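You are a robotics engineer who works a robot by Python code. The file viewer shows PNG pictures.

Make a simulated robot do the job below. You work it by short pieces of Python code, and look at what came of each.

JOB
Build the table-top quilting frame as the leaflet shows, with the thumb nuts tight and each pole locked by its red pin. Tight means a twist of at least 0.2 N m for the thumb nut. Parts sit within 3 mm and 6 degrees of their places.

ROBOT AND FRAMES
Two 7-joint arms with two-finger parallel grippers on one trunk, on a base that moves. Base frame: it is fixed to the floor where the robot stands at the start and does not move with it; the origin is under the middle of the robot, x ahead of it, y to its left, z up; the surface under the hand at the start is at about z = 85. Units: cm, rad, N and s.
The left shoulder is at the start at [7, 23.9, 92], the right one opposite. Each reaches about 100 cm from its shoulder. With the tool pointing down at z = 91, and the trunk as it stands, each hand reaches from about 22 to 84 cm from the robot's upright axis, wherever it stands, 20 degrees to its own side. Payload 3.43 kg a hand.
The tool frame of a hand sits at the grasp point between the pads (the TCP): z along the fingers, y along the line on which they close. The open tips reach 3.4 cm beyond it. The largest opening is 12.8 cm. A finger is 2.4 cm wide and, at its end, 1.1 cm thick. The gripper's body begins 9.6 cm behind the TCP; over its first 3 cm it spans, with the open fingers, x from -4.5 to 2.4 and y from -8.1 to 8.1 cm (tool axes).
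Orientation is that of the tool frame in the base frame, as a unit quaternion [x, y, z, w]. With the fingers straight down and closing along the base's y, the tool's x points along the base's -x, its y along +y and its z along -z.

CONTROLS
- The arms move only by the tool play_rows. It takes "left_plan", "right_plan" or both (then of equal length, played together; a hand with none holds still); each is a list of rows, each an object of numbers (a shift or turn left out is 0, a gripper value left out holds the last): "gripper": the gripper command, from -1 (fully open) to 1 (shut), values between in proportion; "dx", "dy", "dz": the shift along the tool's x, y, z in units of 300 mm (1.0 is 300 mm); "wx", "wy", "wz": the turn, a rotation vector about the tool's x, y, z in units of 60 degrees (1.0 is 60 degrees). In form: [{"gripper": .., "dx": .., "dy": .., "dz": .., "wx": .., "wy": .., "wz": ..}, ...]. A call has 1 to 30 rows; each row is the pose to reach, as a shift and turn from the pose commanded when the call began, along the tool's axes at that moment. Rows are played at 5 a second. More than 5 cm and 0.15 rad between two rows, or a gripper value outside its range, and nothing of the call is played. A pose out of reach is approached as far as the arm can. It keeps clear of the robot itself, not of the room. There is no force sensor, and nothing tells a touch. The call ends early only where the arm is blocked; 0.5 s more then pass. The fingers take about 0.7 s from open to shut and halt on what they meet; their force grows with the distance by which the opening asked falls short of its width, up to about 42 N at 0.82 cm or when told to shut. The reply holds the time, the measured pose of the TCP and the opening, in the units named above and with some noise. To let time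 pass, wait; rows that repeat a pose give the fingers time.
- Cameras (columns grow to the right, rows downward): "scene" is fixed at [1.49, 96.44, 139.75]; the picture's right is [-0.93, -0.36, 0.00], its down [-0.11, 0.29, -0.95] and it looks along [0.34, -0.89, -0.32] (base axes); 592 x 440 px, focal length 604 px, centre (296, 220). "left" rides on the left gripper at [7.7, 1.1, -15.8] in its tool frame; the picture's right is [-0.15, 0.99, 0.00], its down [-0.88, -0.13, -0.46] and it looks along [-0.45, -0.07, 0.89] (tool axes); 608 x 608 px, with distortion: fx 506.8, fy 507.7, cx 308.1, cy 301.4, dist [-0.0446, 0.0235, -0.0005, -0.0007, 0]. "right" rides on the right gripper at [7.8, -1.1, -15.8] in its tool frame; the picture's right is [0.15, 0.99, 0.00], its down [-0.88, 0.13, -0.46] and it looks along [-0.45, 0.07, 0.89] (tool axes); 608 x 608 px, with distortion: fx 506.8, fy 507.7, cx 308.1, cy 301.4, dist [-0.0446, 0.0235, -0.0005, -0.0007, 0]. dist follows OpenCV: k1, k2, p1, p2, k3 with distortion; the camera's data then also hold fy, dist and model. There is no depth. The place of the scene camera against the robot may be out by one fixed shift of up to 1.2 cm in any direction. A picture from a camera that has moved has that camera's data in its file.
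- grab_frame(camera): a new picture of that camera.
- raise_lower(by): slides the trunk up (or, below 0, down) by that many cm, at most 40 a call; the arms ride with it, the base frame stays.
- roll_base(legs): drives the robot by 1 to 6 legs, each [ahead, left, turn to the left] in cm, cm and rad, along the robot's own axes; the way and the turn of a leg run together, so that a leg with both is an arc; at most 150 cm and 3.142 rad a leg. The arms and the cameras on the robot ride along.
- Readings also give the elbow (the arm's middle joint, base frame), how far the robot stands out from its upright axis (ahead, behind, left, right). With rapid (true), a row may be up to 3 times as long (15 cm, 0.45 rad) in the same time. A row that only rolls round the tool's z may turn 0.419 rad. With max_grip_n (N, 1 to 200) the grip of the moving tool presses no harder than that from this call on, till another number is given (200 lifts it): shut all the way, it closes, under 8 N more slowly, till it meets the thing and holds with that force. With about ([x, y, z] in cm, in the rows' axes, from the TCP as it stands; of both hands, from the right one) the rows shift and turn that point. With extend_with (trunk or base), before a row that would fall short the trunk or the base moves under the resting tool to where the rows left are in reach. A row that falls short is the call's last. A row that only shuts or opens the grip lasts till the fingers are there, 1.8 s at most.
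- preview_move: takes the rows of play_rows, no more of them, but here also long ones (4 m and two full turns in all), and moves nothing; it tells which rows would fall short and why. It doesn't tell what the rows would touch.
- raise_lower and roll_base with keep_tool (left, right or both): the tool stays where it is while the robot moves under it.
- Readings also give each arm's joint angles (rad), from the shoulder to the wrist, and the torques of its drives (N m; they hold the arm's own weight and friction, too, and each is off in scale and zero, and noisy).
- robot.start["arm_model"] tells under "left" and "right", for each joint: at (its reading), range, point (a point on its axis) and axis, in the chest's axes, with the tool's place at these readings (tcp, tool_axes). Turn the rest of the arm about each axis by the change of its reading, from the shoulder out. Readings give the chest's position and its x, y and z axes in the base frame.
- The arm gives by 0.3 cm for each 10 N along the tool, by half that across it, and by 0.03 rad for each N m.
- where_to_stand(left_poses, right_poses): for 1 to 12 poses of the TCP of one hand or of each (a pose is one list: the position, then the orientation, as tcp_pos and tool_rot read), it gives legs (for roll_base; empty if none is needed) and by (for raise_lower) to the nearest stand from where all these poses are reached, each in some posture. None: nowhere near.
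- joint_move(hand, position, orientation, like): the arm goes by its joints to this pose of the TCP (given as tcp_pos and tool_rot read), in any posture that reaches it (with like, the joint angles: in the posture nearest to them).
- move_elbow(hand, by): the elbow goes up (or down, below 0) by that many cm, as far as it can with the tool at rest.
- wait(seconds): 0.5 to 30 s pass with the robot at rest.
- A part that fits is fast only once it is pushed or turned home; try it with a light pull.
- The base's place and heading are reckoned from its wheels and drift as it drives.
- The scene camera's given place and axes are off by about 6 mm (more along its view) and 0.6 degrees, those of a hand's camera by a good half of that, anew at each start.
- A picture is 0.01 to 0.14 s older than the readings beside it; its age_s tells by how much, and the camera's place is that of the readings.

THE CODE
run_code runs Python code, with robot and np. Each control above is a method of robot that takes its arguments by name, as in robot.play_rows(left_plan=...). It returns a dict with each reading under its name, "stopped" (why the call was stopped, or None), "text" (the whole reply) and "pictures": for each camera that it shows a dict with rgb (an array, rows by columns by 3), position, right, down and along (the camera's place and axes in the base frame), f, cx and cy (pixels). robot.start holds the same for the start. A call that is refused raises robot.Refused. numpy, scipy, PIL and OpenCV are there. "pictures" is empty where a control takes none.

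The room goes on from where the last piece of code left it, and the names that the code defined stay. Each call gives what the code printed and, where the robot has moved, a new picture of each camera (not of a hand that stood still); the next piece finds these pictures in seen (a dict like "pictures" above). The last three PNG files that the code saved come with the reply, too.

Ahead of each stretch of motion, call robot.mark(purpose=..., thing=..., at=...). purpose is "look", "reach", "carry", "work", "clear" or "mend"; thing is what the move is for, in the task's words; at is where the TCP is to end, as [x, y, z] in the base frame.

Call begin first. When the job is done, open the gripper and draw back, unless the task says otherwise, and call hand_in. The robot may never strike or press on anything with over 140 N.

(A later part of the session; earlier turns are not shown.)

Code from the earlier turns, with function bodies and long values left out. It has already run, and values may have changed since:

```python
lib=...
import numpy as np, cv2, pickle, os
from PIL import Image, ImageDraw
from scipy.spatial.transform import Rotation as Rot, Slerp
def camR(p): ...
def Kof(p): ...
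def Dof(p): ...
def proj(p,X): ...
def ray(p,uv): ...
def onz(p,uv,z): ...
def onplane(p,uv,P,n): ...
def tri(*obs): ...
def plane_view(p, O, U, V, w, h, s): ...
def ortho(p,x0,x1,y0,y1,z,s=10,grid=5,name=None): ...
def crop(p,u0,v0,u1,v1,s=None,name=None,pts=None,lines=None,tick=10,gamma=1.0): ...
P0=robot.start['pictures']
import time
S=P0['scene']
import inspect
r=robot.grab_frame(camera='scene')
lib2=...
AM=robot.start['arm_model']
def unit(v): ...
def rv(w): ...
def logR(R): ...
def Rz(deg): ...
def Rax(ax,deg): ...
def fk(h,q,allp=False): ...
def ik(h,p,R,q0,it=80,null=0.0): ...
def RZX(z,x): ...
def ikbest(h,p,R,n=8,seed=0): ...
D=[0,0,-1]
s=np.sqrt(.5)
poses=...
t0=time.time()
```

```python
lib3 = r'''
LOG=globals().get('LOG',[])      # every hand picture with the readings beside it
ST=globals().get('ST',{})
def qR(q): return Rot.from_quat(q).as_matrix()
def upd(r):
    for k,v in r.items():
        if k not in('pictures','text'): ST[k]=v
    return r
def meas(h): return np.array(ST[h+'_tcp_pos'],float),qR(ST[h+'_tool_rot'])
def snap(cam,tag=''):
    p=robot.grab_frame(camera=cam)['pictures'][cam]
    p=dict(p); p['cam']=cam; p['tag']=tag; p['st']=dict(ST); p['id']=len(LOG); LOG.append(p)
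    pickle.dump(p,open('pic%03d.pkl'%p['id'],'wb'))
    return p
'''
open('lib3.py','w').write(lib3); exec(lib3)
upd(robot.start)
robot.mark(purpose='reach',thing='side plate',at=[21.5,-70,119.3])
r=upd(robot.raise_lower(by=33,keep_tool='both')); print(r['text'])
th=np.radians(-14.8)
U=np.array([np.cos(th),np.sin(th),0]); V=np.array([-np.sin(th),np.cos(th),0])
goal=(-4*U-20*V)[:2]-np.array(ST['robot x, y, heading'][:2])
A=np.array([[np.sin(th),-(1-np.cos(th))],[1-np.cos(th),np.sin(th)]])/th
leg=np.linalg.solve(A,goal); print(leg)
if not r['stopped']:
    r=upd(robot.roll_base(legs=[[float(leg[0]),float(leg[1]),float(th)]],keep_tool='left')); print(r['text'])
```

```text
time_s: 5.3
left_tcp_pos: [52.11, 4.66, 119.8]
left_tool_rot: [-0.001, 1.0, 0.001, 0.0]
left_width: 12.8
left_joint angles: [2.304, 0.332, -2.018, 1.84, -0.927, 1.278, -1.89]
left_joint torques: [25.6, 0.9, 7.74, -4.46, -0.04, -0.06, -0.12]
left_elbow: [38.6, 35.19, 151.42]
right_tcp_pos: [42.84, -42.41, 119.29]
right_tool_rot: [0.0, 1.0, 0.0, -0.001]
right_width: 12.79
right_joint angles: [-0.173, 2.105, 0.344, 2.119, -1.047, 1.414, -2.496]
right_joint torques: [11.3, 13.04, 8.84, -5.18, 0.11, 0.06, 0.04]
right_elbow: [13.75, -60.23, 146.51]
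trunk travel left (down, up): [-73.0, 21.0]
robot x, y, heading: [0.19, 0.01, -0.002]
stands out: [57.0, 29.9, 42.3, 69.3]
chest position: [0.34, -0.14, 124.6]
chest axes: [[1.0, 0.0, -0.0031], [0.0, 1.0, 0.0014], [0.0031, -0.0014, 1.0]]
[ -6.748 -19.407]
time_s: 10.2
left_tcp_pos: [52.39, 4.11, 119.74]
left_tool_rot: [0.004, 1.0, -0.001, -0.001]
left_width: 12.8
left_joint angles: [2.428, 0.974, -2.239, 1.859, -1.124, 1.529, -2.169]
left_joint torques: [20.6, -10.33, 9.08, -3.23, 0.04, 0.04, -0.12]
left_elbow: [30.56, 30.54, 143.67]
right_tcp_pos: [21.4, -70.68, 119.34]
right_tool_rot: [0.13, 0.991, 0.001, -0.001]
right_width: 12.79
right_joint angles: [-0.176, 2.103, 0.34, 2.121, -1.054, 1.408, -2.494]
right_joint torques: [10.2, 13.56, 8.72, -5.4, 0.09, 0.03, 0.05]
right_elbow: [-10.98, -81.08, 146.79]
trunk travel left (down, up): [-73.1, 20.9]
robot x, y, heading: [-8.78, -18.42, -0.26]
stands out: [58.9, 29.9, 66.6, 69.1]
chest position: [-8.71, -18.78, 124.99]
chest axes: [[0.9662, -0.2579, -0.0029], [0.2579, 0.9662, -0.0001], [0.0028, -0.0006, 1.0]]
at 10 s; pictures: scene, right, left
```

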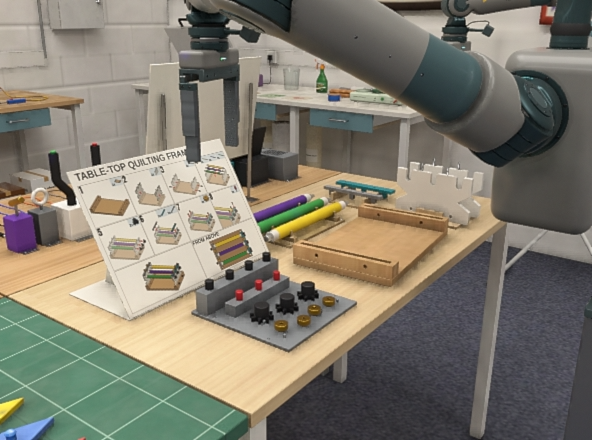

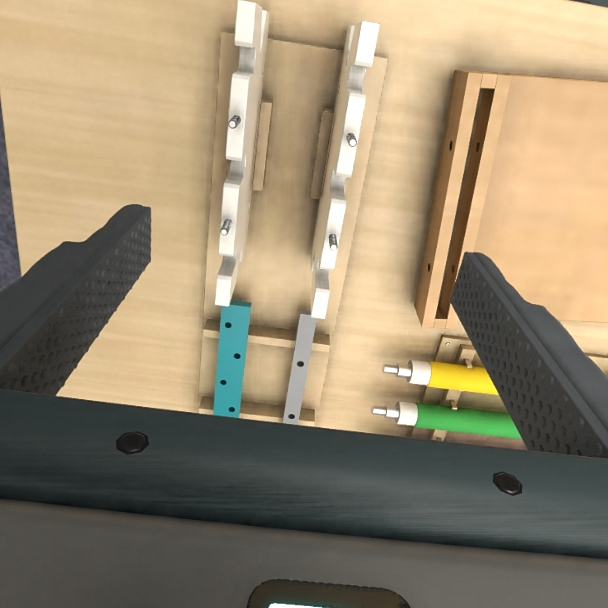

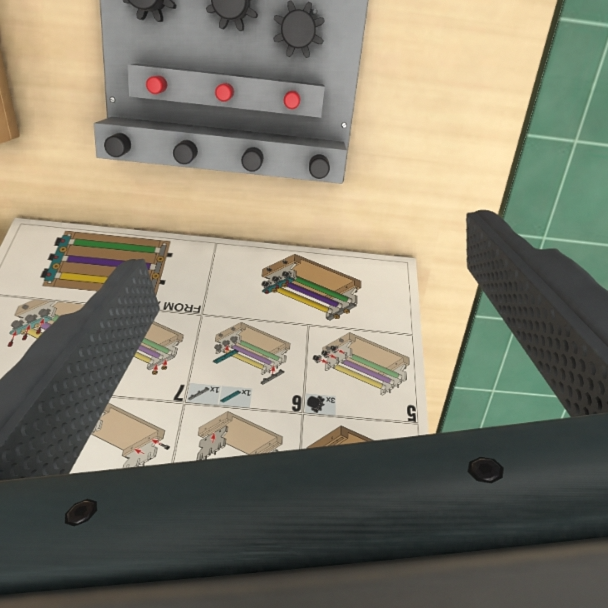

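```python
lib4 = r'''
RW=Rz(-14.8)          # work frame (u ahead, v left) -> base frame
def toB(p): return (RW@np.asarray(p,float))
def meas(h): return RW.T@np.array(ST[h+'_tcp_pos'],float),RW.T@qR(ST[h+'_tool_rot'])
def picW(p):
    p=dict(p)
    for k in('position','right','down','along'): p[k]=RW.T@np.asarray(p[k],float)
    return p
CAL=globals().get('CAL',{})   # camera corrections: (rotvec, shift) in the camera's own axes
def recal(p):
    if 'raw' not in p: p['raw']={k:np.array(p[k]) for k in('position','right','down','along')}
    raw=p['raw']; R=Rot.from_matrix(np.array([raw['right'],raw['down'],raw['along']]).T).as_matrix()
    w,t=CAL.get(p['cam'],(np.zeros(3),np.zeros(3)))
    p['position']=raw['position']+R@t; R=R@rv(np.asarray(w))
    p['right'],p['down'],p['along']=R.T
    return p
def snap(cam,tag='',n=1):
    ps=[robot.grab_frame(camera=cam)['pictures'][cam] for i in range(n)]
    p=dict(ps[-1])
    if n>1:
        p['rgb']=np.mean([a['rgb'] for a in ps],0).round().astype(np.uint8)
        for k in('position','right','down','along'): p[k]=np.mean([a[k] for a in ps],0)
    p=picW(p); p['cam']=cam; p['tag']=tag; p['st']=dict(ST); p['id']=len(LOG)
    if cam!='scene': p['tcp']=meas(cam); p['width']=ST[cam+'_width']
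    recal(p); LOG.append(p)
    pickle.dump(p,open('pic%03d.pkl'%p['id'],'wb'))
    return p
CMD=globals().get('CMD',{})
def sync(h): CMD[h]=meas(h)
def mark(purpose,thing,at): robot.mark(purpose=purpose,thing=thing,at=[round(float(a),1) for a in toB(at)])
def chest():
    return RW.T@np.array(ST['chest position']), RW.T@np.array(ST['chest axes']).T
def toChest(p,R):
    c,C=chest(); C=Rot.from_matrix(C).as_matrix(); return C.T@(np.asarray(p)-c),C.T@R
def g_of(w): return float(np.clip(1-2*w/12.8,-1,1))
def path(start,wps,v=4.0,w=0.13,blend=3.0,ease=True,vend=None):
    """poses from start through the waypoints (p,R[,opening]); corners rounded; steps of at most v cm and w rad"""
    Ps=[np.asarray(start[0],float)]+[np.asarray(a[0],float) for a in wps]
    Rs=[start[1]]
    for a in wps: Rs.append(a[1] if a[1] is not None else Rs[-1])
    dense=[]; 
    for i in range(len(wps)):
        lw=logR(Rs[i].T@Rs[i+1]); L=max(np.linalg.norm(Ps[i+1]-Ps[i])/v,np.linalg.norm(lw)/w,1e-3)
        n=max(2,int(np.ceil(L*20)))
        for k in range(0 if i==0 else 1,n+1):
            t=k/n; dense.append((Ps[i]+(Ps[i+1]-Ps[i])*t,Rs[i]@rv(lw*t),i+t))
    P=np.array([d[0] for d in dense]); Q=Rot.from_matrix(np.array([d[1] for d in dense])).as_quat(); I=np.array([d[2] for d in dense])
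    for k in range(1,len(Q)):
        if Q[k]@Q[k-1]<0: Q[k]=-Q[k]
    if len(wps)>1 and blend>0:
        m=int(blend/v*20); P2=P.copy(); Q2=Q.copy()
        for k in range(len(P)):
            j=min(m,k,len(P)-1-k); P2[k]=P[k-j:k+j+1].mean(0); Q2[k]=unit(Q[k-j:k+j+1].mean(0))
        P,Q=P2,Q2
    RR=Rot.from_quat(Q)
    ds=np.maximum(np.linalg.norm(np.diff(P,axis=0),axis=1)/v,(RR[:-1].inv()*RR[1:]).magnitude()/w)
    s=np.r_[0,np.cumsum(ds+1e-9)]; L=s[-1]
    if ease and L>1.0:
        n=int(np.ceil(L+1.2)); sp=np.ones(n); sp[0]=0.5; sp[-1]=0.4
        if n>3: sp[-2]=0.9
    else:
        n=max(1,int(np.ceil(L-1e-6))); sp=np.ones(n)
    ss=np.cumsum(sp)/sp.sum()*L
    out=[]
    for x in ss:
        out.append((np.array([np.interp(x,s,P[:,j]) for j in range(3)]),qR(unit([np.interp(x,s,Q[:,j]) for j in range(4)])),np.interp(x,s,I)))
    return out
def rows_of(h,poses,grips=None):
    p0,R0=CMD[h]; rows=[]
    for k,a in enumerate(poses):
        d=R0.T@(a[0]-p0)/30; w=logR(R0.T@a[1])/np.radians(60)
        r=dict(dx=float(d[0]),dy=float(d[1]),dz=float(d[2]),wx=float(w[0]),wy=float(w[1]),wz=float(w[2]))
        if grips is not None and grips[k] is not None: r['gripper']=float(grips[k])
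        rows.append(r)
    return rows
def brief(h):
    p,R=meas(h); e=p-CMD[h][0]; w=logR(R@CMD[h][1].T)
    print(h,'t=%.1f'%ST['time_s'],'tcp',p.round(2),'err',e.round(2),np.degrees(w).round(2),'width',ST[h+'_width'],'q',np.round(ST[h+'_joint angles'],2),'stopped',ST['stopped'])
def play(plans,grips={},quiet=False,**kw):
    n=max(len(v) for v in plans.values())
    plans={h:list(v)+[v[-1]]*(n-len(v)) for h,v in plans.items()}
    grips={h:list(v)+[None]*(n-len(v)) for h,v in grips.items() if v is not None}
    i=0
    while i<n:
        j=min(n,i+30)
        for h in plans:     # keep each call's turn well under half a turn
            for k in range(i,j):
                if np.linalg.norm(logR(CMD[h][1].T@plans[h][k][1]))>3.05: j=k; break
        args={h+'_plan':rows_of(h,plans[h][i:j],grips[h][i:j] if h in grips else None) for h in plans}
        r=upd(robot.play_rows(**args,**kw)); ST['last']=r['text']
        for h in plans: CMD[h]=(np.array(plans[h][j-1][0]),np.array(plans[h][j-1][1]))
        if r['stopped']:
            print('STOPPED',r['text'])
            for h in plans: sync(h)
            raise RuntimeError('stopped: '+str(r['stopped']))
        i=j
    if not quiet:
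        for h in plans: brief(h)
    return r
def go(h,*wps,g=None,gat=0,v=4.0,w=0.13,blend=3.0,ease=True,quiet=False,**kw):
    ps=path(CMD[h],wps,v,w,blend,ease); gr=None
    if g is not None:
        gr=[None]*len(ps); k=next((k for k,a in enumerate(ps) if a[2]>=gat),len(ps)-1); gr[k]=g
    return play({h:ps},{h:gr},quiet=quiet,**kw)
def grip(h,g,**kw):
    return play({h:[CMD[h]]},{h:[g]},**kw)
def prev(h,*wps,start=None):
    ps=path(CMD[h],wps,v=12,w=0.35,blend=0,ease=False)
    if len(ps)>30: ps=[ps[int(k)] for k in np.linspace(0,len(ps)-1,30)]
    r=robot.preview_move(**{h+'_plan':rows_of(h,ps)}); print(r['text']); return r
def jmove(h,p,R,like=None):
    kw=dict(hand=h,position=[float(a) for a in toB(p)],orientation=[float(a) for a in Rot.from_matrix(RW@R).as_quat()])
    if like is not None: kw['like']=[float(a) for a in like]
    r=upd(robot.joint_move(**kw)); CMD[h]=(np.array(p,float),np.array(R)); brief(h); return r
def simq(h,*wps,q=None,start=None,null=0.0,verbose=True):
    ps=path(start or CMD[h],wps,ease=False); q=np.array(ST[h+'_joint angles'] if q is None else q); worst=9; me=0
    for a in ps:
        q,e,m=ik(h,*toChest(a[0],a[1]),q,it=30,null=null); worst=min(worst,m); me=max(me,e)
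    if verbose: print('sim',h,q.round(2),'margin %.2f end %.2f err %.2f'%(worst,m,me),'elbow',(chest()[0]+chest()[1]@fk(h,q,True)[2][3]).round(0))
    return q
DOWN=RZX([0,0,-1],[-1,0,0])
'''
open('lib4.py','w').write(lib4); exec(lib4)
sync('left'); sync('right')
S1=snap('scene','start',n=6); R1=snap('right','over plates',n=3); L1=snap('left','start',n=3)
print(meas('left'),meas('right'),chest())
a=robot.grab_frame(camera='right')['pictures']['right']; b=robot.grab_frame(camera='right')['pictures']['right']
print(a['position'],b['position'],np.abs(a['rgb'].astype(int)-b['rgb']).mean())
crop(S1,280,150,500,300,s=7,name='a.png',tick=10)
crop(R1,190,0,520,430,s=3,name='b.png',tick=20)
ortho(R1,25,75,-85,-30,85,s=20,name='c.png')
```

```text
(array([ 49.602,  17.356, 119.74 ]), array([[-0.969, -0.248, -0.001],
       [-0.248,  0.969, -0.002],
       [ 0.002, -0.002, -1.   ]])) (array([ 38.745, -62.869, 119.34 ]), array([[-1.   ,  0.003, -0.002],
       [ 0.003,  1.   ,  0.002],
       [ 0.002,  0.002, -1.   ]])) (array([ -3.624, -20.382, 124.99 ]), array([[ 1.   ,  0.003,  0.003],
       [-0.003,  1.   ,  0.   ],
       [-0.003, -0.   ,  1.   ]]))
[ 13.64 -69.87 135.28] [ 13.64 -69.87 135.28] 2.1985469687788552
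at 10 s; pictures: a.png, b.png, c.png
```

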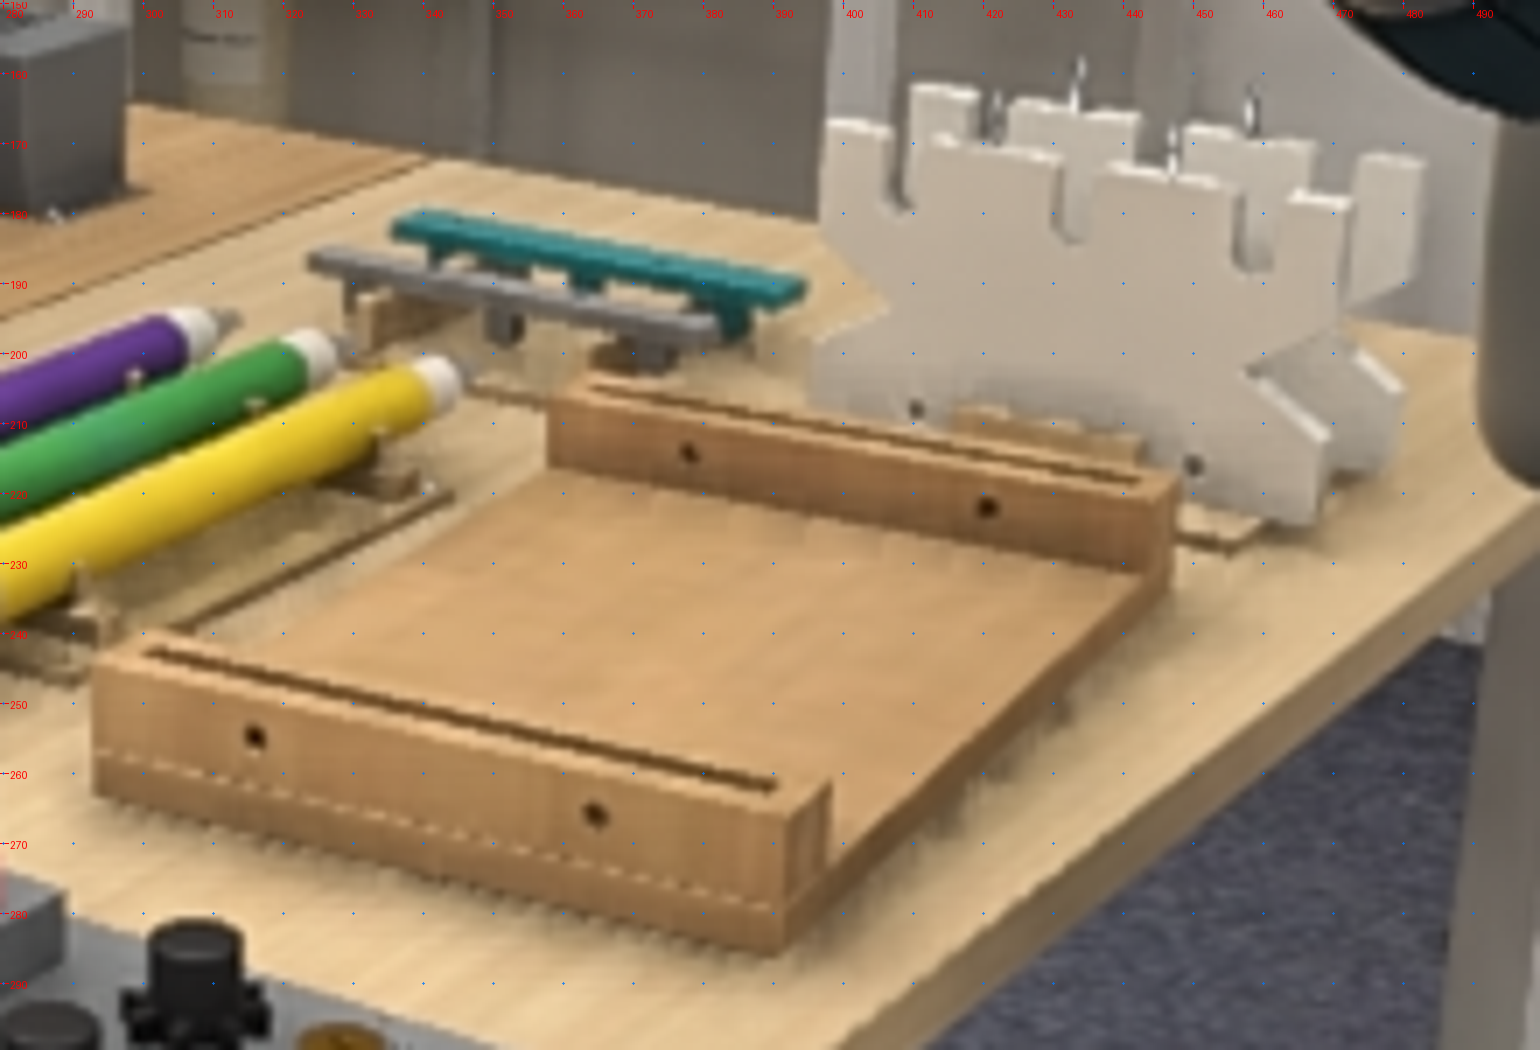

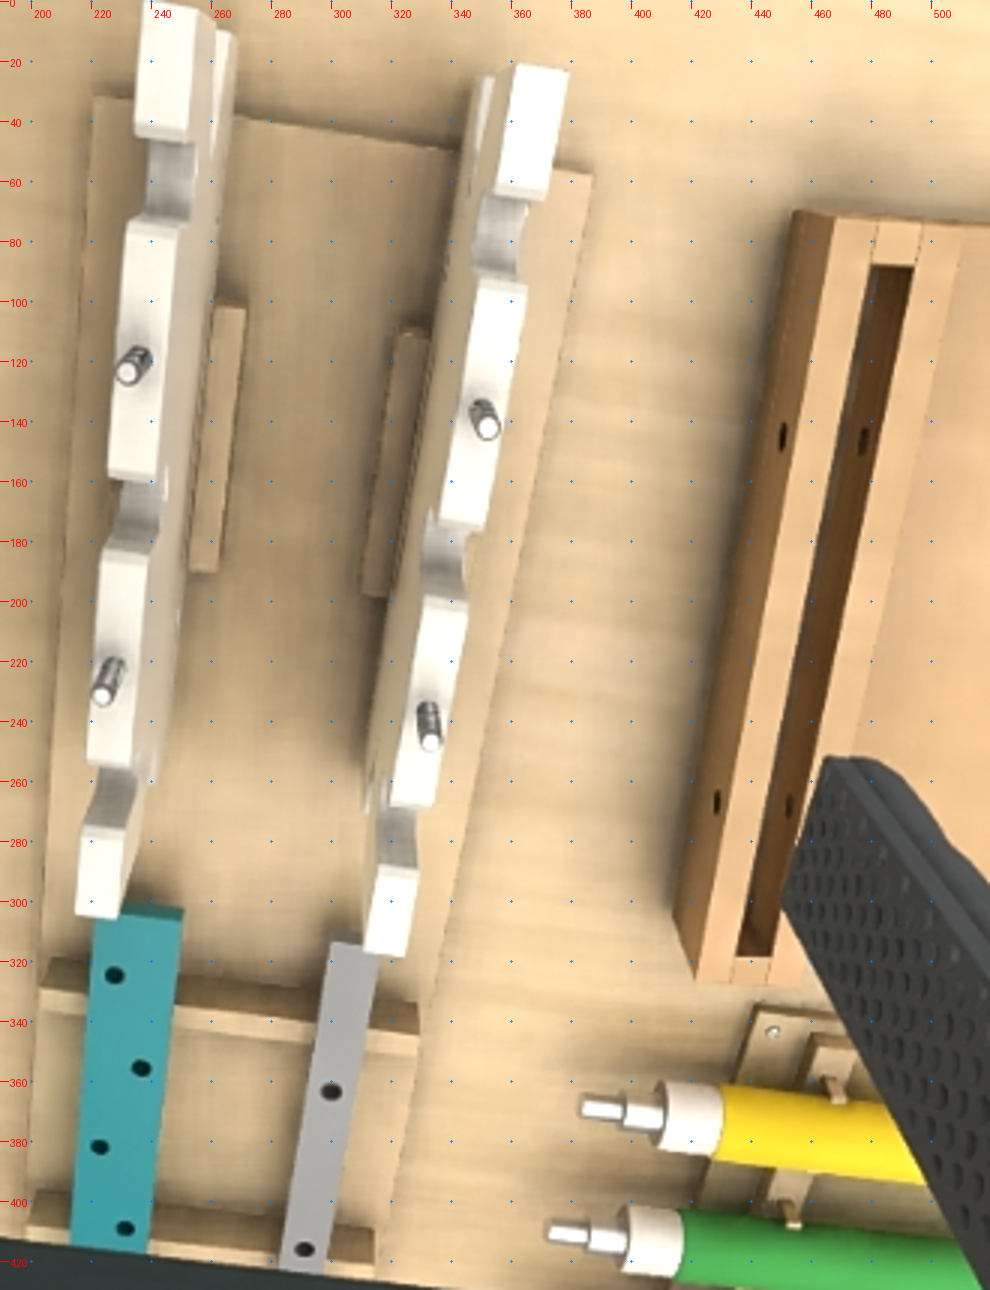

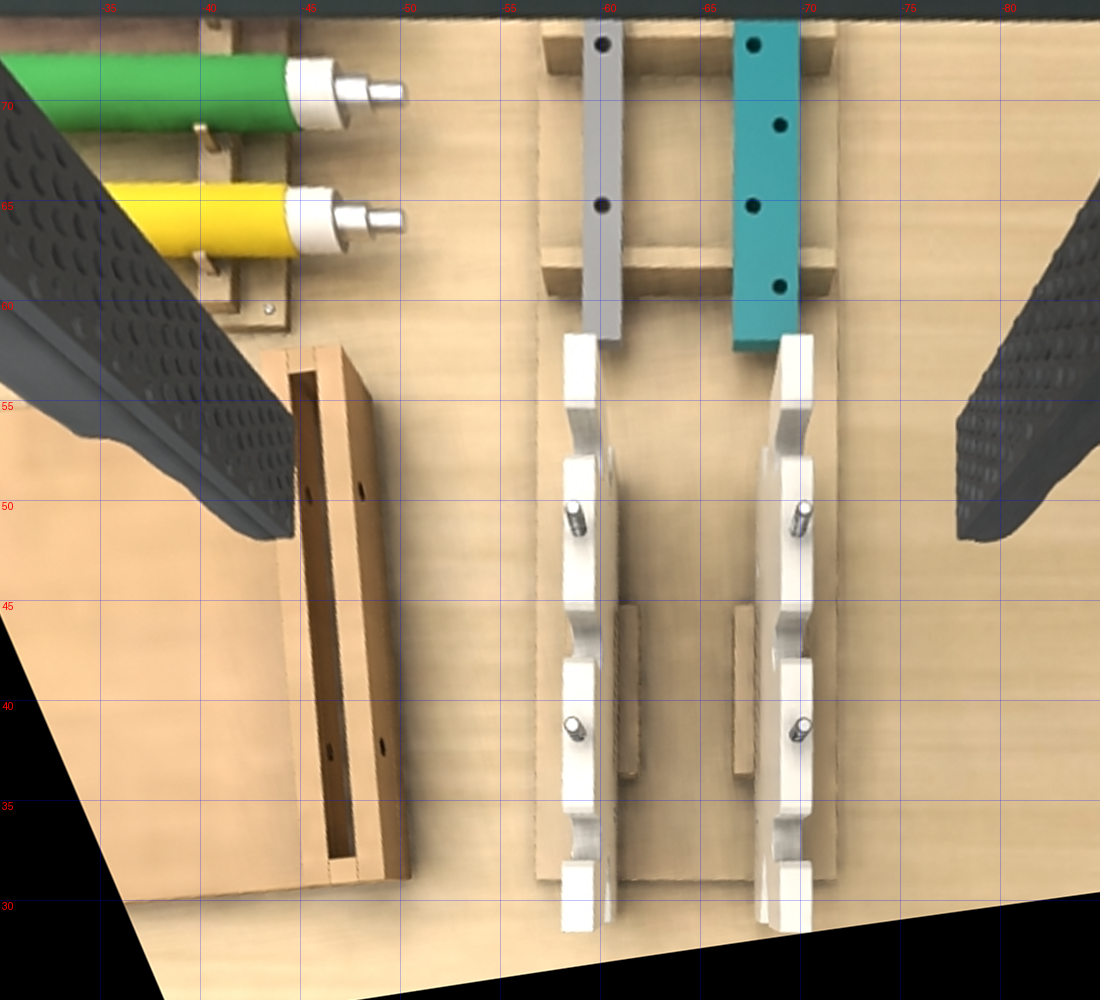

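```python
bl=onz(L1,(415,257),85.2); br=onz(L1,(10,218),85.2); print(bl,br,onz(S1,(129,319),85.2))
# leaflet plane from the scene picture: the top corners lie square above the bottom ones
e=unit(br-bl); nb=np.cross([0,0,1],e)
tl=onplane(S1,(67,172),bl,e); tr=onplane(S1,(219,139),br,e); print(tl,tr,np.linalg.norm(tl-bl),np.linalg.norm(tr-br))
def cam_at(h,p,R):
    ref=next(a for a in LOG[::-1] if a['cam']==h); p0,R0=ref['tcp']; c=dict(ref)
    c['position']=p+R@R0.T@(ref['position']-p0)
    for k in('right','down','along'): c[k]=R@R0.T@ref[k]
    return c
corn=np.array([bl,br,tr,tl])
for tilt,p in [(35,[52,9,108]),(40,[52,9,108]),(45,[52,9,106]),(50,[52,9,106]),(50,[50,9,108])]:
    R=Rax([0,1,0],-tilt)@Rz(8)@DOWN
    R=Rax([0,1,0],-tilt)@DOWN@Rz(-8.4)
    c=cam_at('left',np.array(p,float),R); print(tilt,p,c['position'].round(1),c['along'].round(2),proj(c,corn).round(0).tolist())
```

```text
[60.868 29.998 85.2  ] [ 60.915 -12.863  85.2  ] [63.469 27.757 85.2  ]
[ 74.407  30.013 113.026] [ 76.005 -12.846 112.387] 30.945492210034196 31.094568342491456
35 [52, 9, 108] [ 36.4   8.9 116.6] [ 0.88  0.   -0.47] [[596.0, 78.0], [8.0, 79.0], [13.0, 502.0], [605.0, 508.0]]
40 [52, 9, 108] [ 35.7   8.9 115.2] [ 0.92  0.   -0.39] [[607.0, 47.0], [-4.0, 47.0], [23.0, 473.0], [595.0, 480.0]]
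45 [52, 9, 106] [ 35.1   8.9 111.7] [ 0.95  0.   -0.31] [[627.0, 38.0], [-25.0, 38.0], [26.0, 472.0], [591.0, 481.0]]
50 [52, 9, 106] [ 34.7   8.9 110.3] [ 0.97  0.   -0.22] [[642.0, 5.0], [-41.0, 5.0], [33.0, 444.0], [583.0, 453.0]]
50 [50, 9, 108] [ 32.7   8.9 112.3] [ 0.97  0.   -0.22] [[619.0, 4.0], [-16.0, 4.0], [49.0, 419.0], [568.0, 426.0]]
at 10 s; pictures: none, as the robot has not moved
```

```python
rows=np.array([bl+(tl-bl)*0.33,br+(tr-br)*0.33,br+(tr-br)*0.9,bl+(tl-bl)*0.9])
for tilt,p in [(58,[52,9,116]),(55,[53,8,117]),(50,[53,8,119]),(48,[53,8,121])]:
    R=Rax([0,1,0],-tilt)@DOWN@Rz(-8.4)
    c=cam_at('left',np.array(p,float),R); print(tilt,p,c['position'].round(1),c['along'].round(2),proj(c,rows).round(0).tolist())
    simq('left',(p,R))
R=Rax([0,1,0],-55)@DOWN@Rz(-8.4)
prev('left',([53,8,117],R))
```

```text
58 [52, 9, 116] [ 34.3   8.9 117.8] [ 1.    0.   -0.09] [[624.0, -10.0], [-16.0, -8.0], [39.0, 244.0], [576.0, 248.0]]
sim left [ 2.27  1.07 -2.27  2.51 -2.52  1.24 -1.27] margin 0.00 end 0.00 err 3.65 elbow [ 22.  40. 138.]
55 [53, 8, 117] [ 35.4   7.9 119.7] [ 0.99  0.   -0.14] [[637.0, -13.0], [1.0, -10.0], [47.0, 244.0], [593.0, 247.0]]
sim left [ 2.3   1.01 -2.25  2.51 -2.39  1.21 -1.3 ] margin 0.01 end 0.01 err 0.00 elbow [ 23.  39. 140.]
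50 [53, 8, 119] [ 35.7   7.9 123.3] [ 0.97  0.   -0.22] [[617.0, -1.0], [19.0, 2.0], [52.0, 246.0], [588.0, 246.0]]
sim left [ 2.39  1.   -2.23  2.45 -2.17  1.17 -1.41] margin 0.07 end 0.07 err 0.00 elbow [ 22.  38. 142.]
48 [53, 8, 121] [ 35.8   7.9 125.9] [ 0.97  0.   -0.26] [[606.0, -8.0], [29.0, -5.0], [56.0, 233.0], [583.0, 232.0]]
sim left [ 2.44  0.99 -2.22  2.41 -2.05  1.16 -1.48] margin 0.11 end 0.11 err 0.00 elbow [ 21.  38. 143.]
every row is in reach
at 10 s; pictures: scene
```

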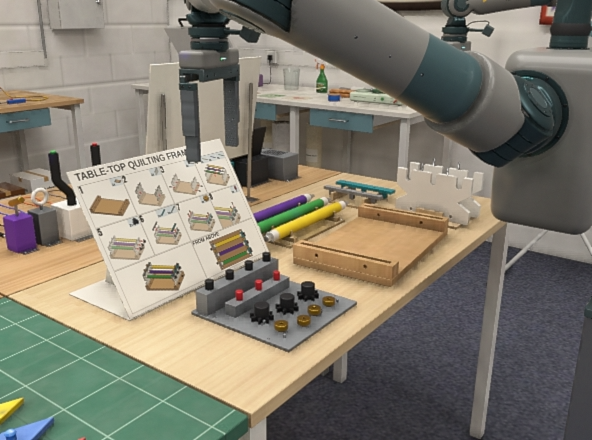

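```python
R=Rax([0,1,0],-47)@DOWN@Rz(-8.4)
mark('look','leaflet',[53,8,118.5])
go('left',([53,8,118.5],R))
L2=snap('left','leaflet',n=5)
up=unit(tl-bl); ee=unit(br-bl)
im=plane_view(L2,tl,ee,-up,43,31,40); Image.fromarray(im).save('a.png')
im=plane_view(L2,tl-up*3,ee,-up,22,18,75); Image.fromarray(im).save('b.png')
im=plane_view(L2,tl-up*3+ee*21,ee,-up,22,18,75); Image.fromarray(im).save('c.png')
```

```text
left t=12.8 tcp [ 52.93   8.07 118.53] err [-0.07  0.07  0.03] [0.05 0.1  0.17] width 12.8 q [ 2.33  1.02 -2.14  2.43 -2.09  1.21 -1.48] stopped None
at 13 s; pictures: scene, left, a.png, b.png, c.png
```

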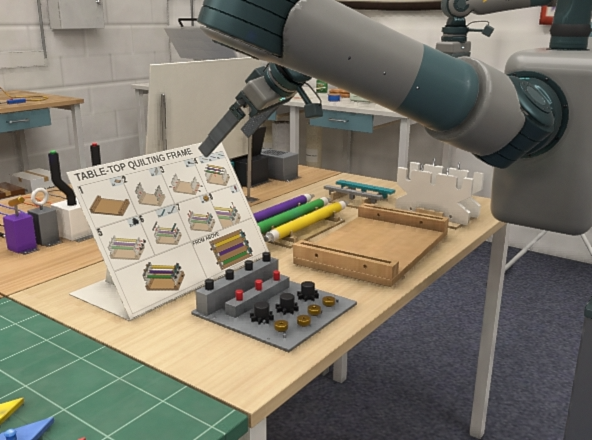

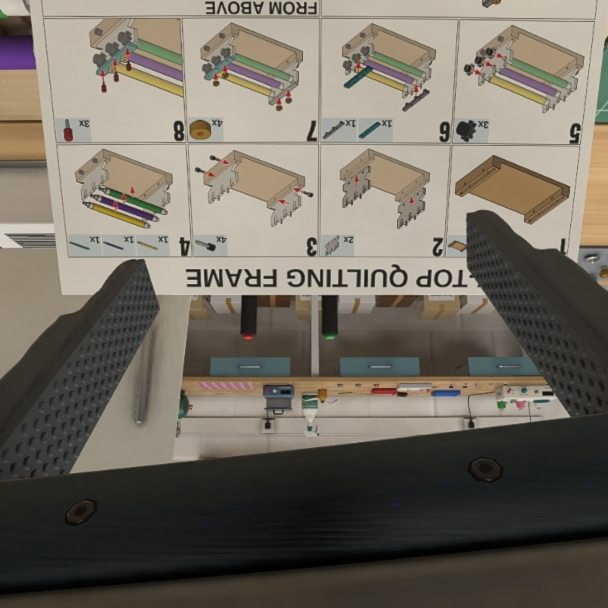

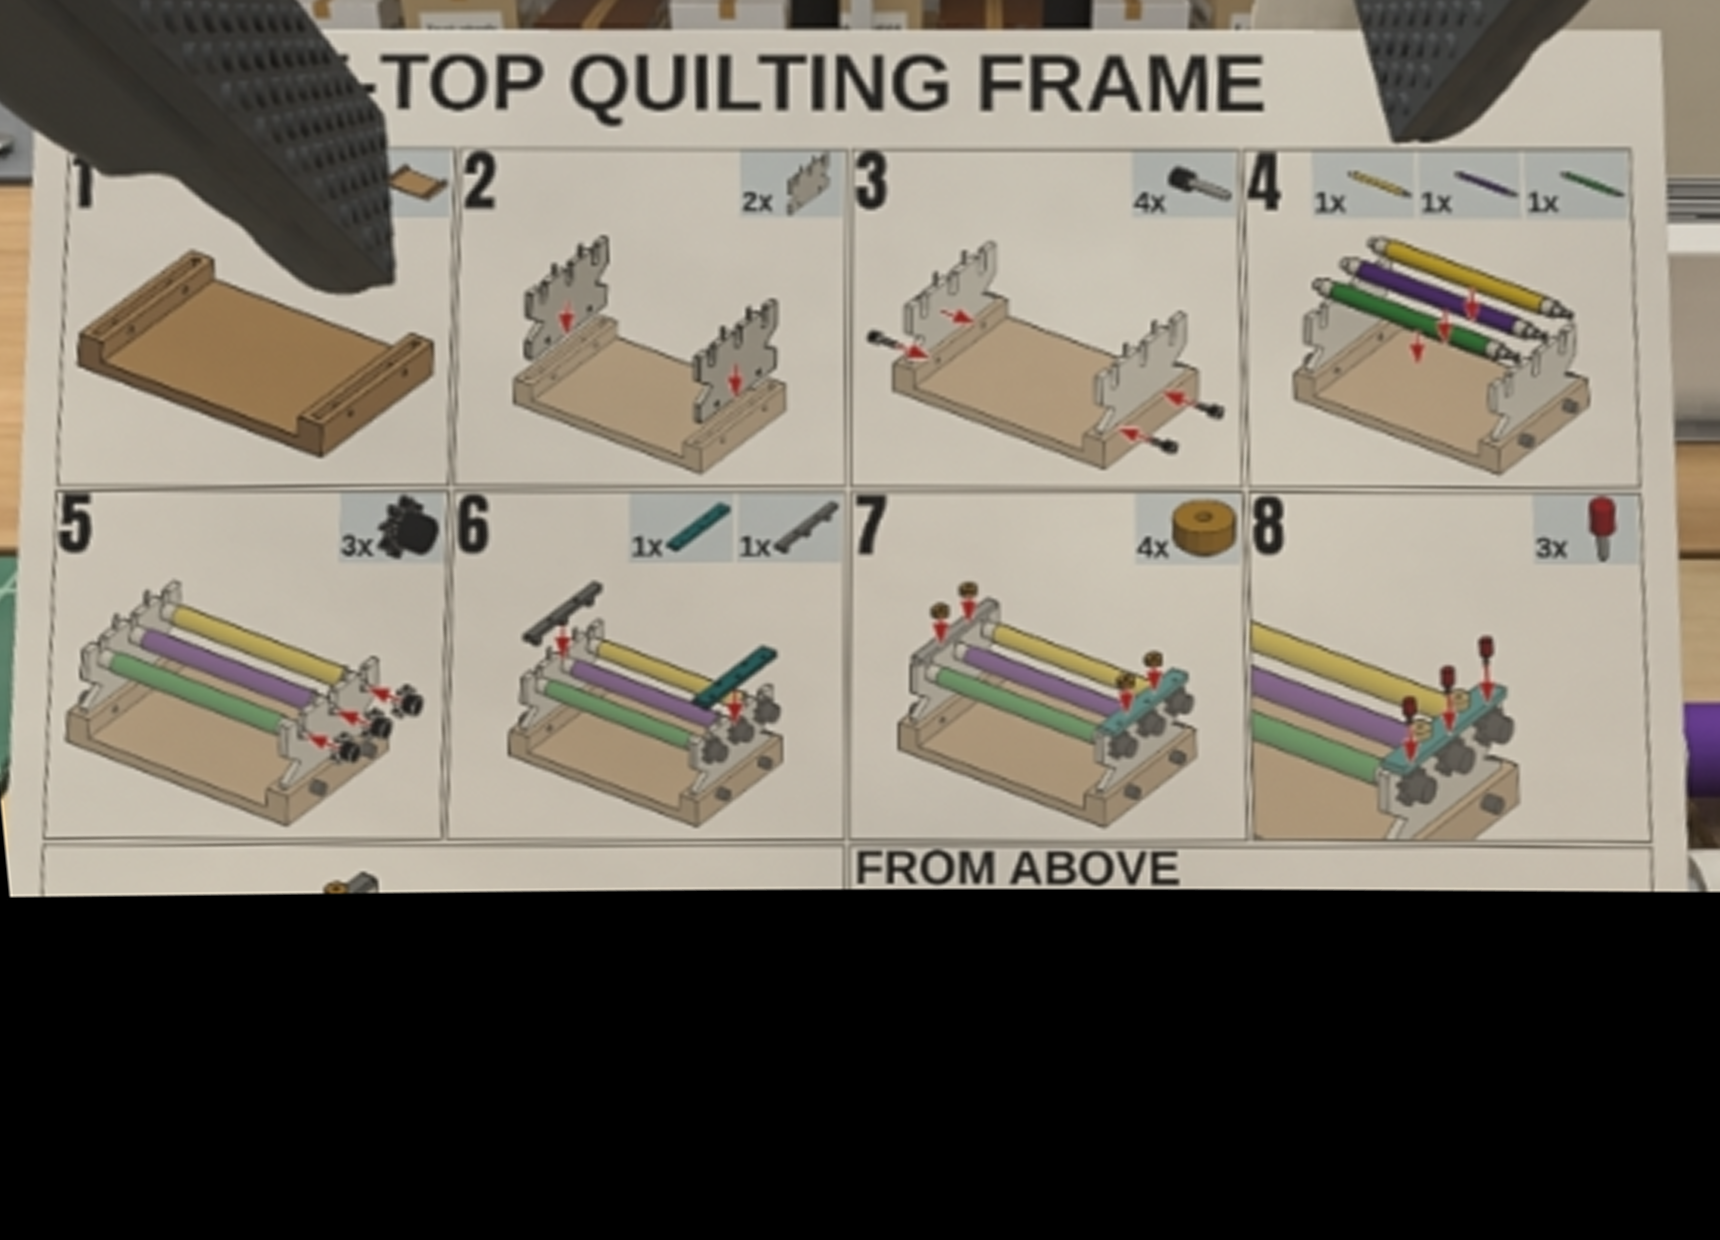

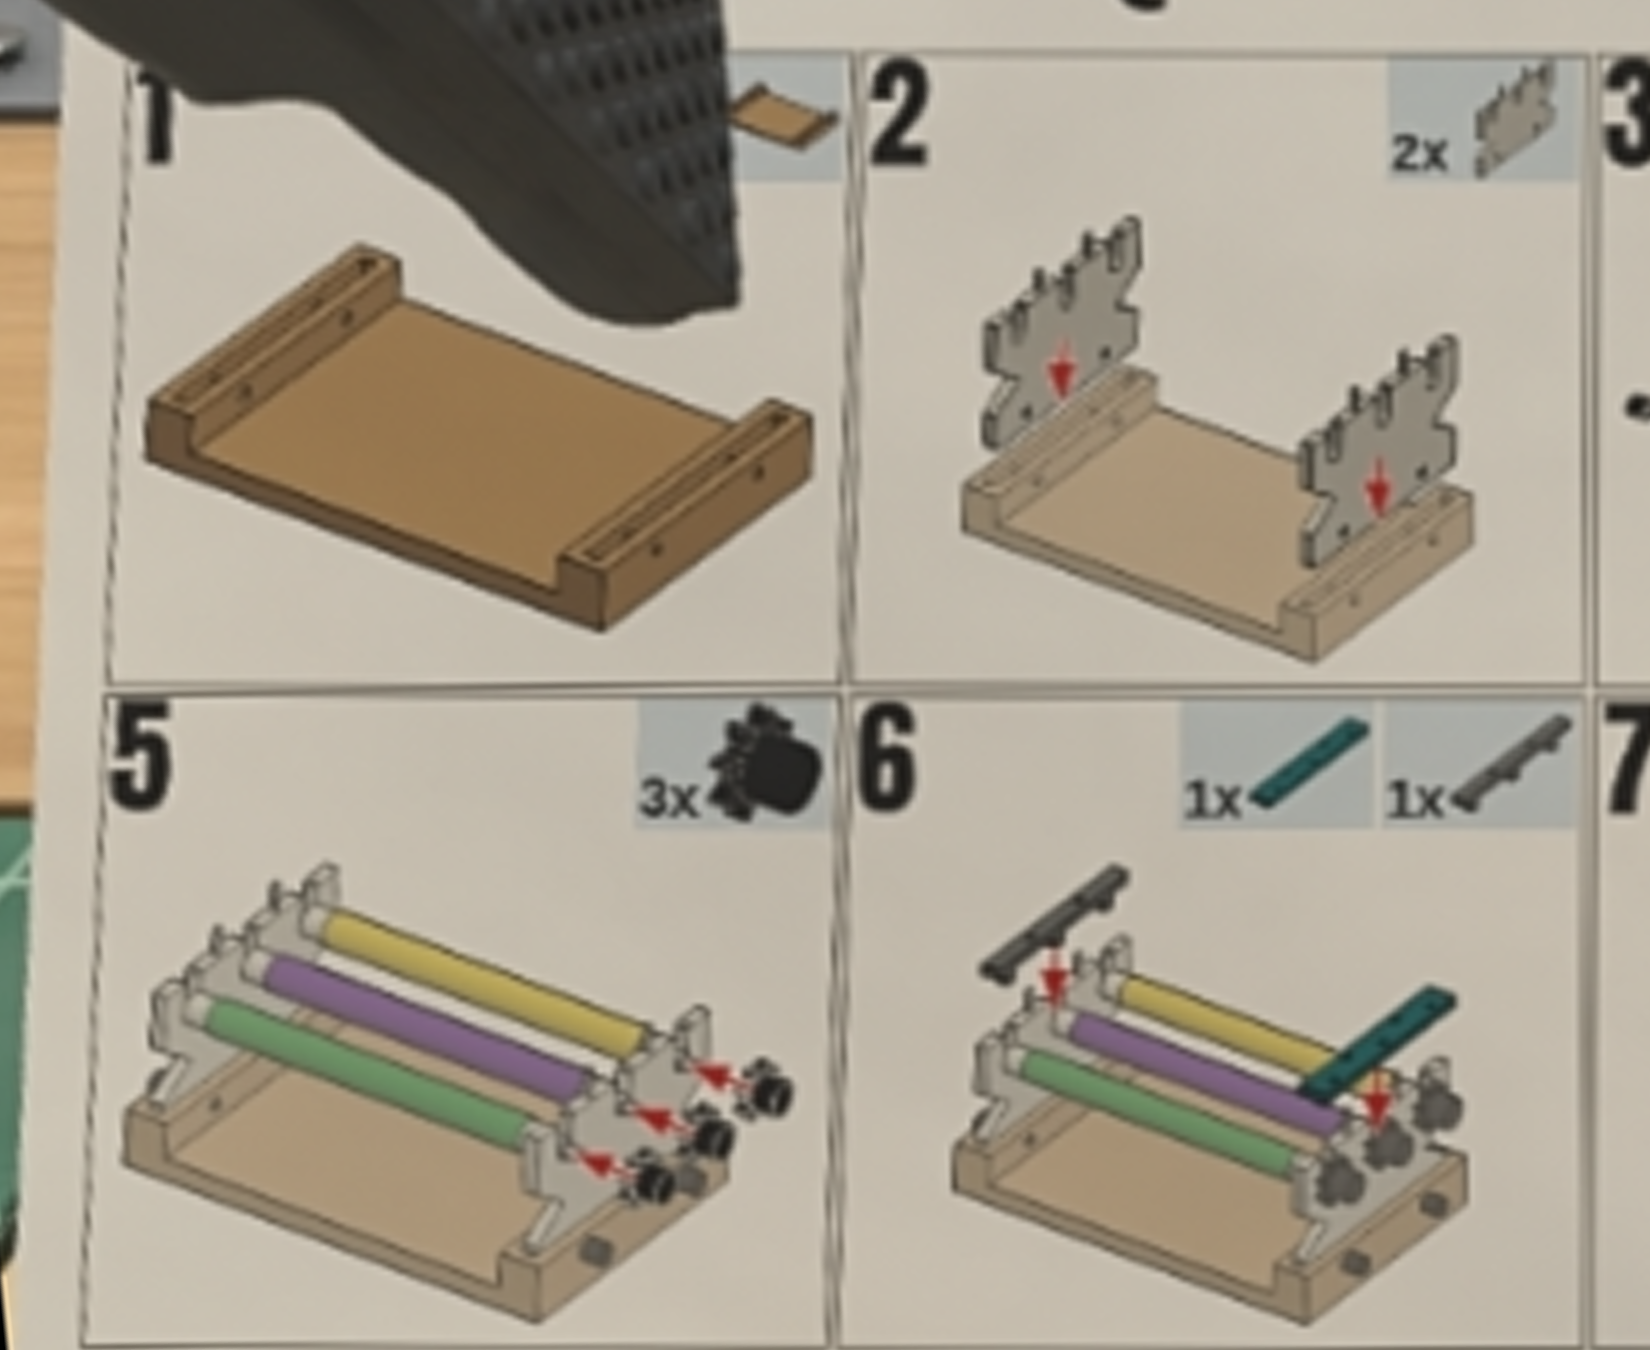

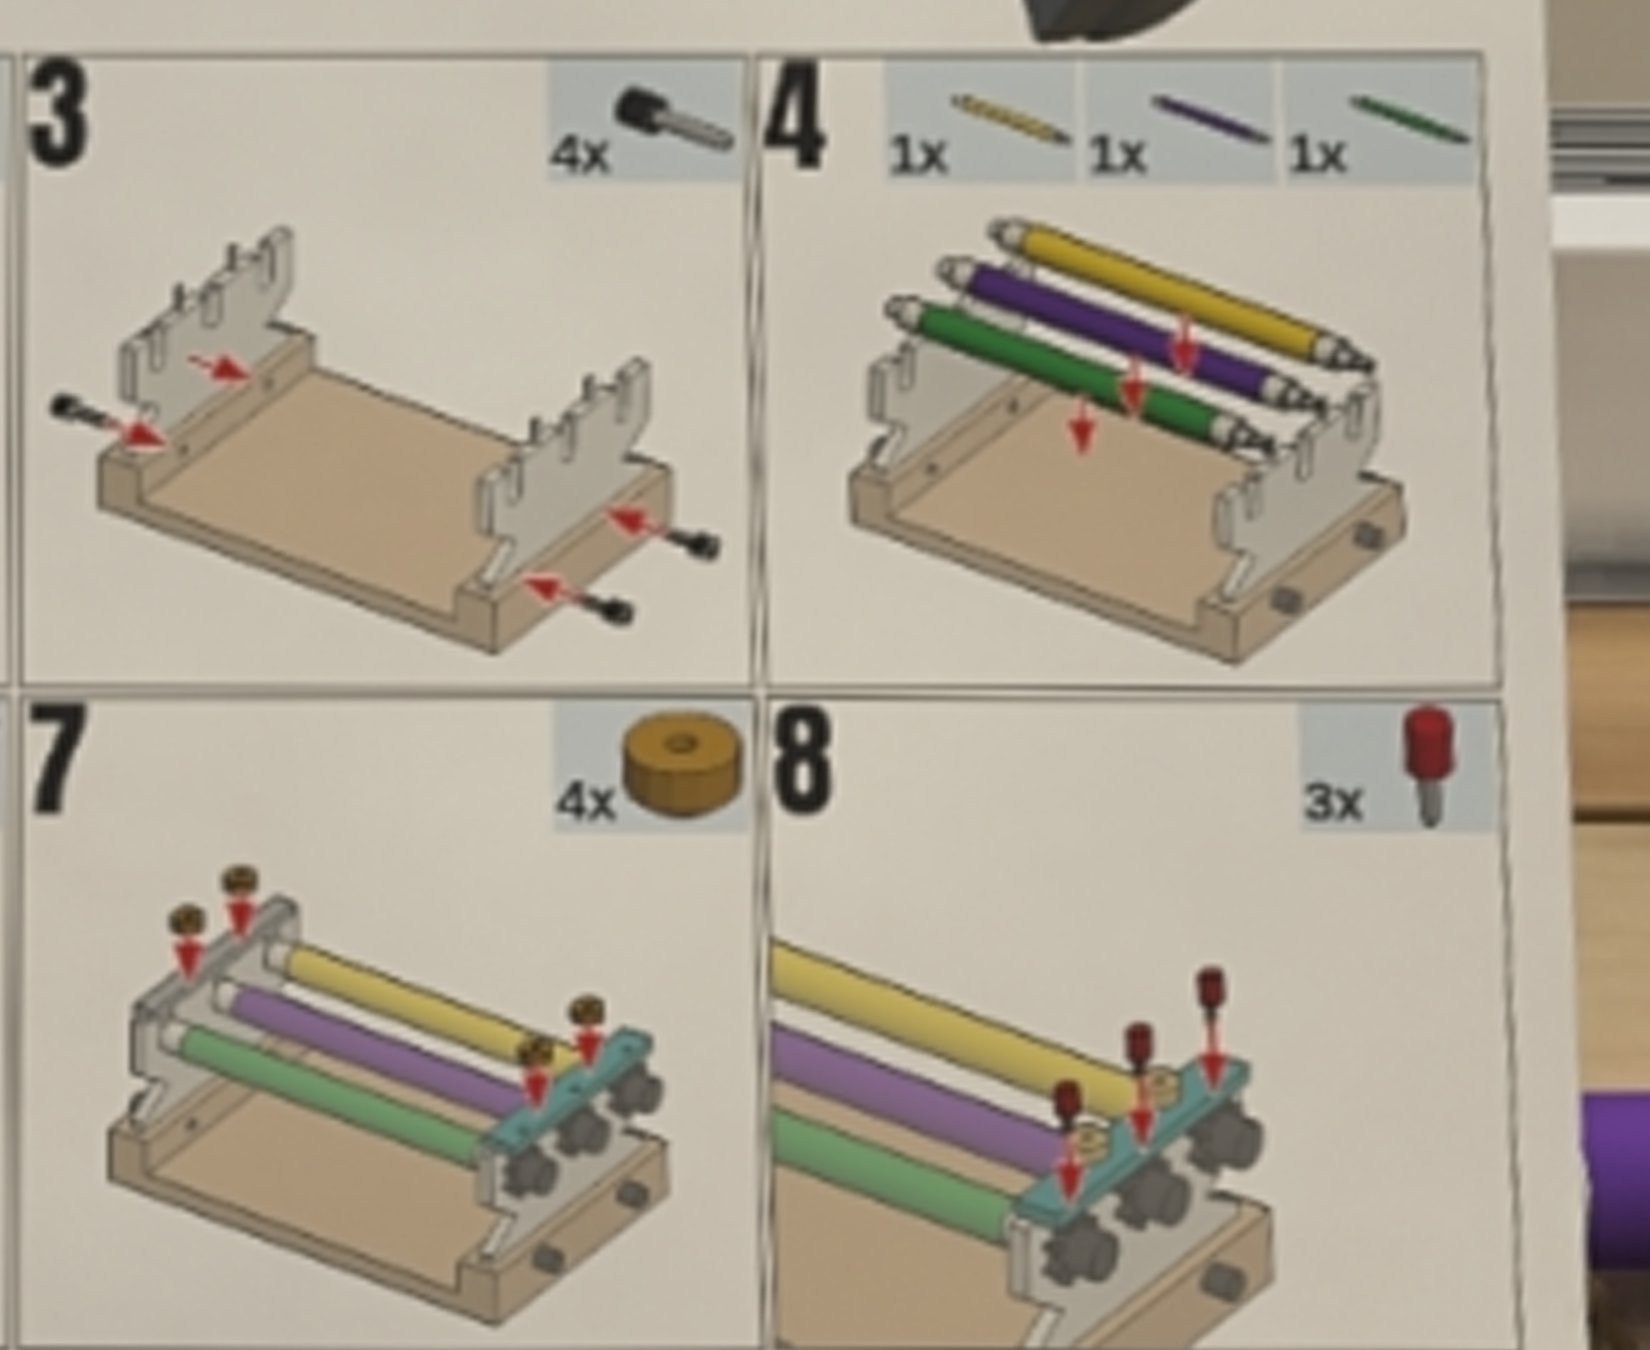

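```python
R0=dict(picW(P0['right'])); R0['cam']='right'; recal(R0)
L0=dict(picW(P0['left'])); L0['cam']='left'; recal(L0)
# finger model over the pictures
def fingerpts(h,pose,w):
    p,R=pose; return np.array([p+R@[x,y*w/2,3.4] for y in(-1,1) for x in(-1.2,1.2)])
a=crop(R1,100,180,200,290,s=6,pts=proj(R1,fingerpts('right',R1['tcp'],12.79)))
b=crop(R1,420,220,520,330,s=6,pts=proj(R1,fingerpts('right',R1['tcp'],12.79)))
c=crop(L1,100,230,200,340,s=6,pts=proj(L1,fingerpts('left',L1['tcp'],12.8)))
d=crop(L1,430,180,530,290,s=6,pts=proj(L1,fingerpts('left',L1['tcp'],12.8)))
def sheet(ims,name,cols=2):
    w=max(i.size[0] for i in ims); h=max(i.size[1] for i in ims); n=len(ims)
    I=Image.new('RGB',(w*min(cols,n),h*(-(-n//cols))))
    for k,i in enumerate(ims): I.paste(i,((k%cols)*w,(k//cols)*h))
    I.save(name)
sheet([a,b,c,d],'a.png')
print('studs',tri((R1,(352,141.5)),(S1,(447,168))),tri((R1,(333,246.5)),(S1,(422,163))),tri((R1,(232,123)),(S1,(458.5,163))))
print('slot',tri((R1,(487,88)),(S1,(441.5,218))),tri((R1,(441,318)),(S1,(364,204.7))))
print('holes',tri((R1,(450.5,145))) if 0 else '')
for z in(99,99.5,100): print(z,onz(R1,[(361,21),(378,23),(311,317),(324,318)],z))
for z in(89,89.5): print(z,onz(R1,[(480,87.5),(494,88.5),(435,317.5),(446,318)],z))
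prev('right',([41,-60,106],DOWN),([41,-60,95],DOWN),([41,-60,105],DOWN),([44,-14,105],Rz(5)@DOWN),([44,-14,96],Rz(5)@DOWN))
```

```text
studs (array([ 36.498, -60.301, 101.445]), array([4.7, 1.1])) (array([ 43.792, -60.337, 101.761]), array([5.2, 1.3])) (array([ 36.392, -68.128, 101.413]), array([3.5, 0.8]))
slot (array([ 32.369, -48.974,  90.982]), array([5.1, 1.6])) (array([ 54.012, -47.023,  90.944]), array([6. , 2.2]))
holes 
99 [[ 29.201 -60.906  99.   ]
 [ 29.152 -59.818  99.   ]
 [ 50.734 -60.926  99.   ]
 [ 50.674 -59.861  99.   ]]
99.5 [[ 29.227 -60.95   99.5  ]
 [ 29.178 -59.877  99.5  ]
 [ 50.462 -60.97   99.5  ]
 [ 50.403 -59.919  99.5  ]]
100 [[ 29.252 -60.993 100.   ]
 [ 29.204 -59.935 100.   ]
 [ 50.191 -61.013 100.   ]
 [ 50.132 -59.977 100.   ]]
89 [[ 32.097 -49.054  89.   ]
 [ 31.991 -47.842  89.   ]
 [ 54.371 -47.213  89.   ]
 [ 54.264 -46.05   89.   ]]
89.5 [[ 32.086 -49.217  89.5  ]
 [ 31.98  -48.017  89.5  ]
 [ 54.119 -47.395  89.5  ]
 [ 54.013 -46.245  89.5  ]]
right hand would fall short: row 6, 7, 8 (row 6: joint 1, 2 at its end (1 is at the shoulder); short by 6.1 cm and 0.0 rad; another posture of the arm reaches the last pose; with extend_with the robot looks for a place from which the rows are in reach)
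at 13 s; pictures: scene, a.png
```

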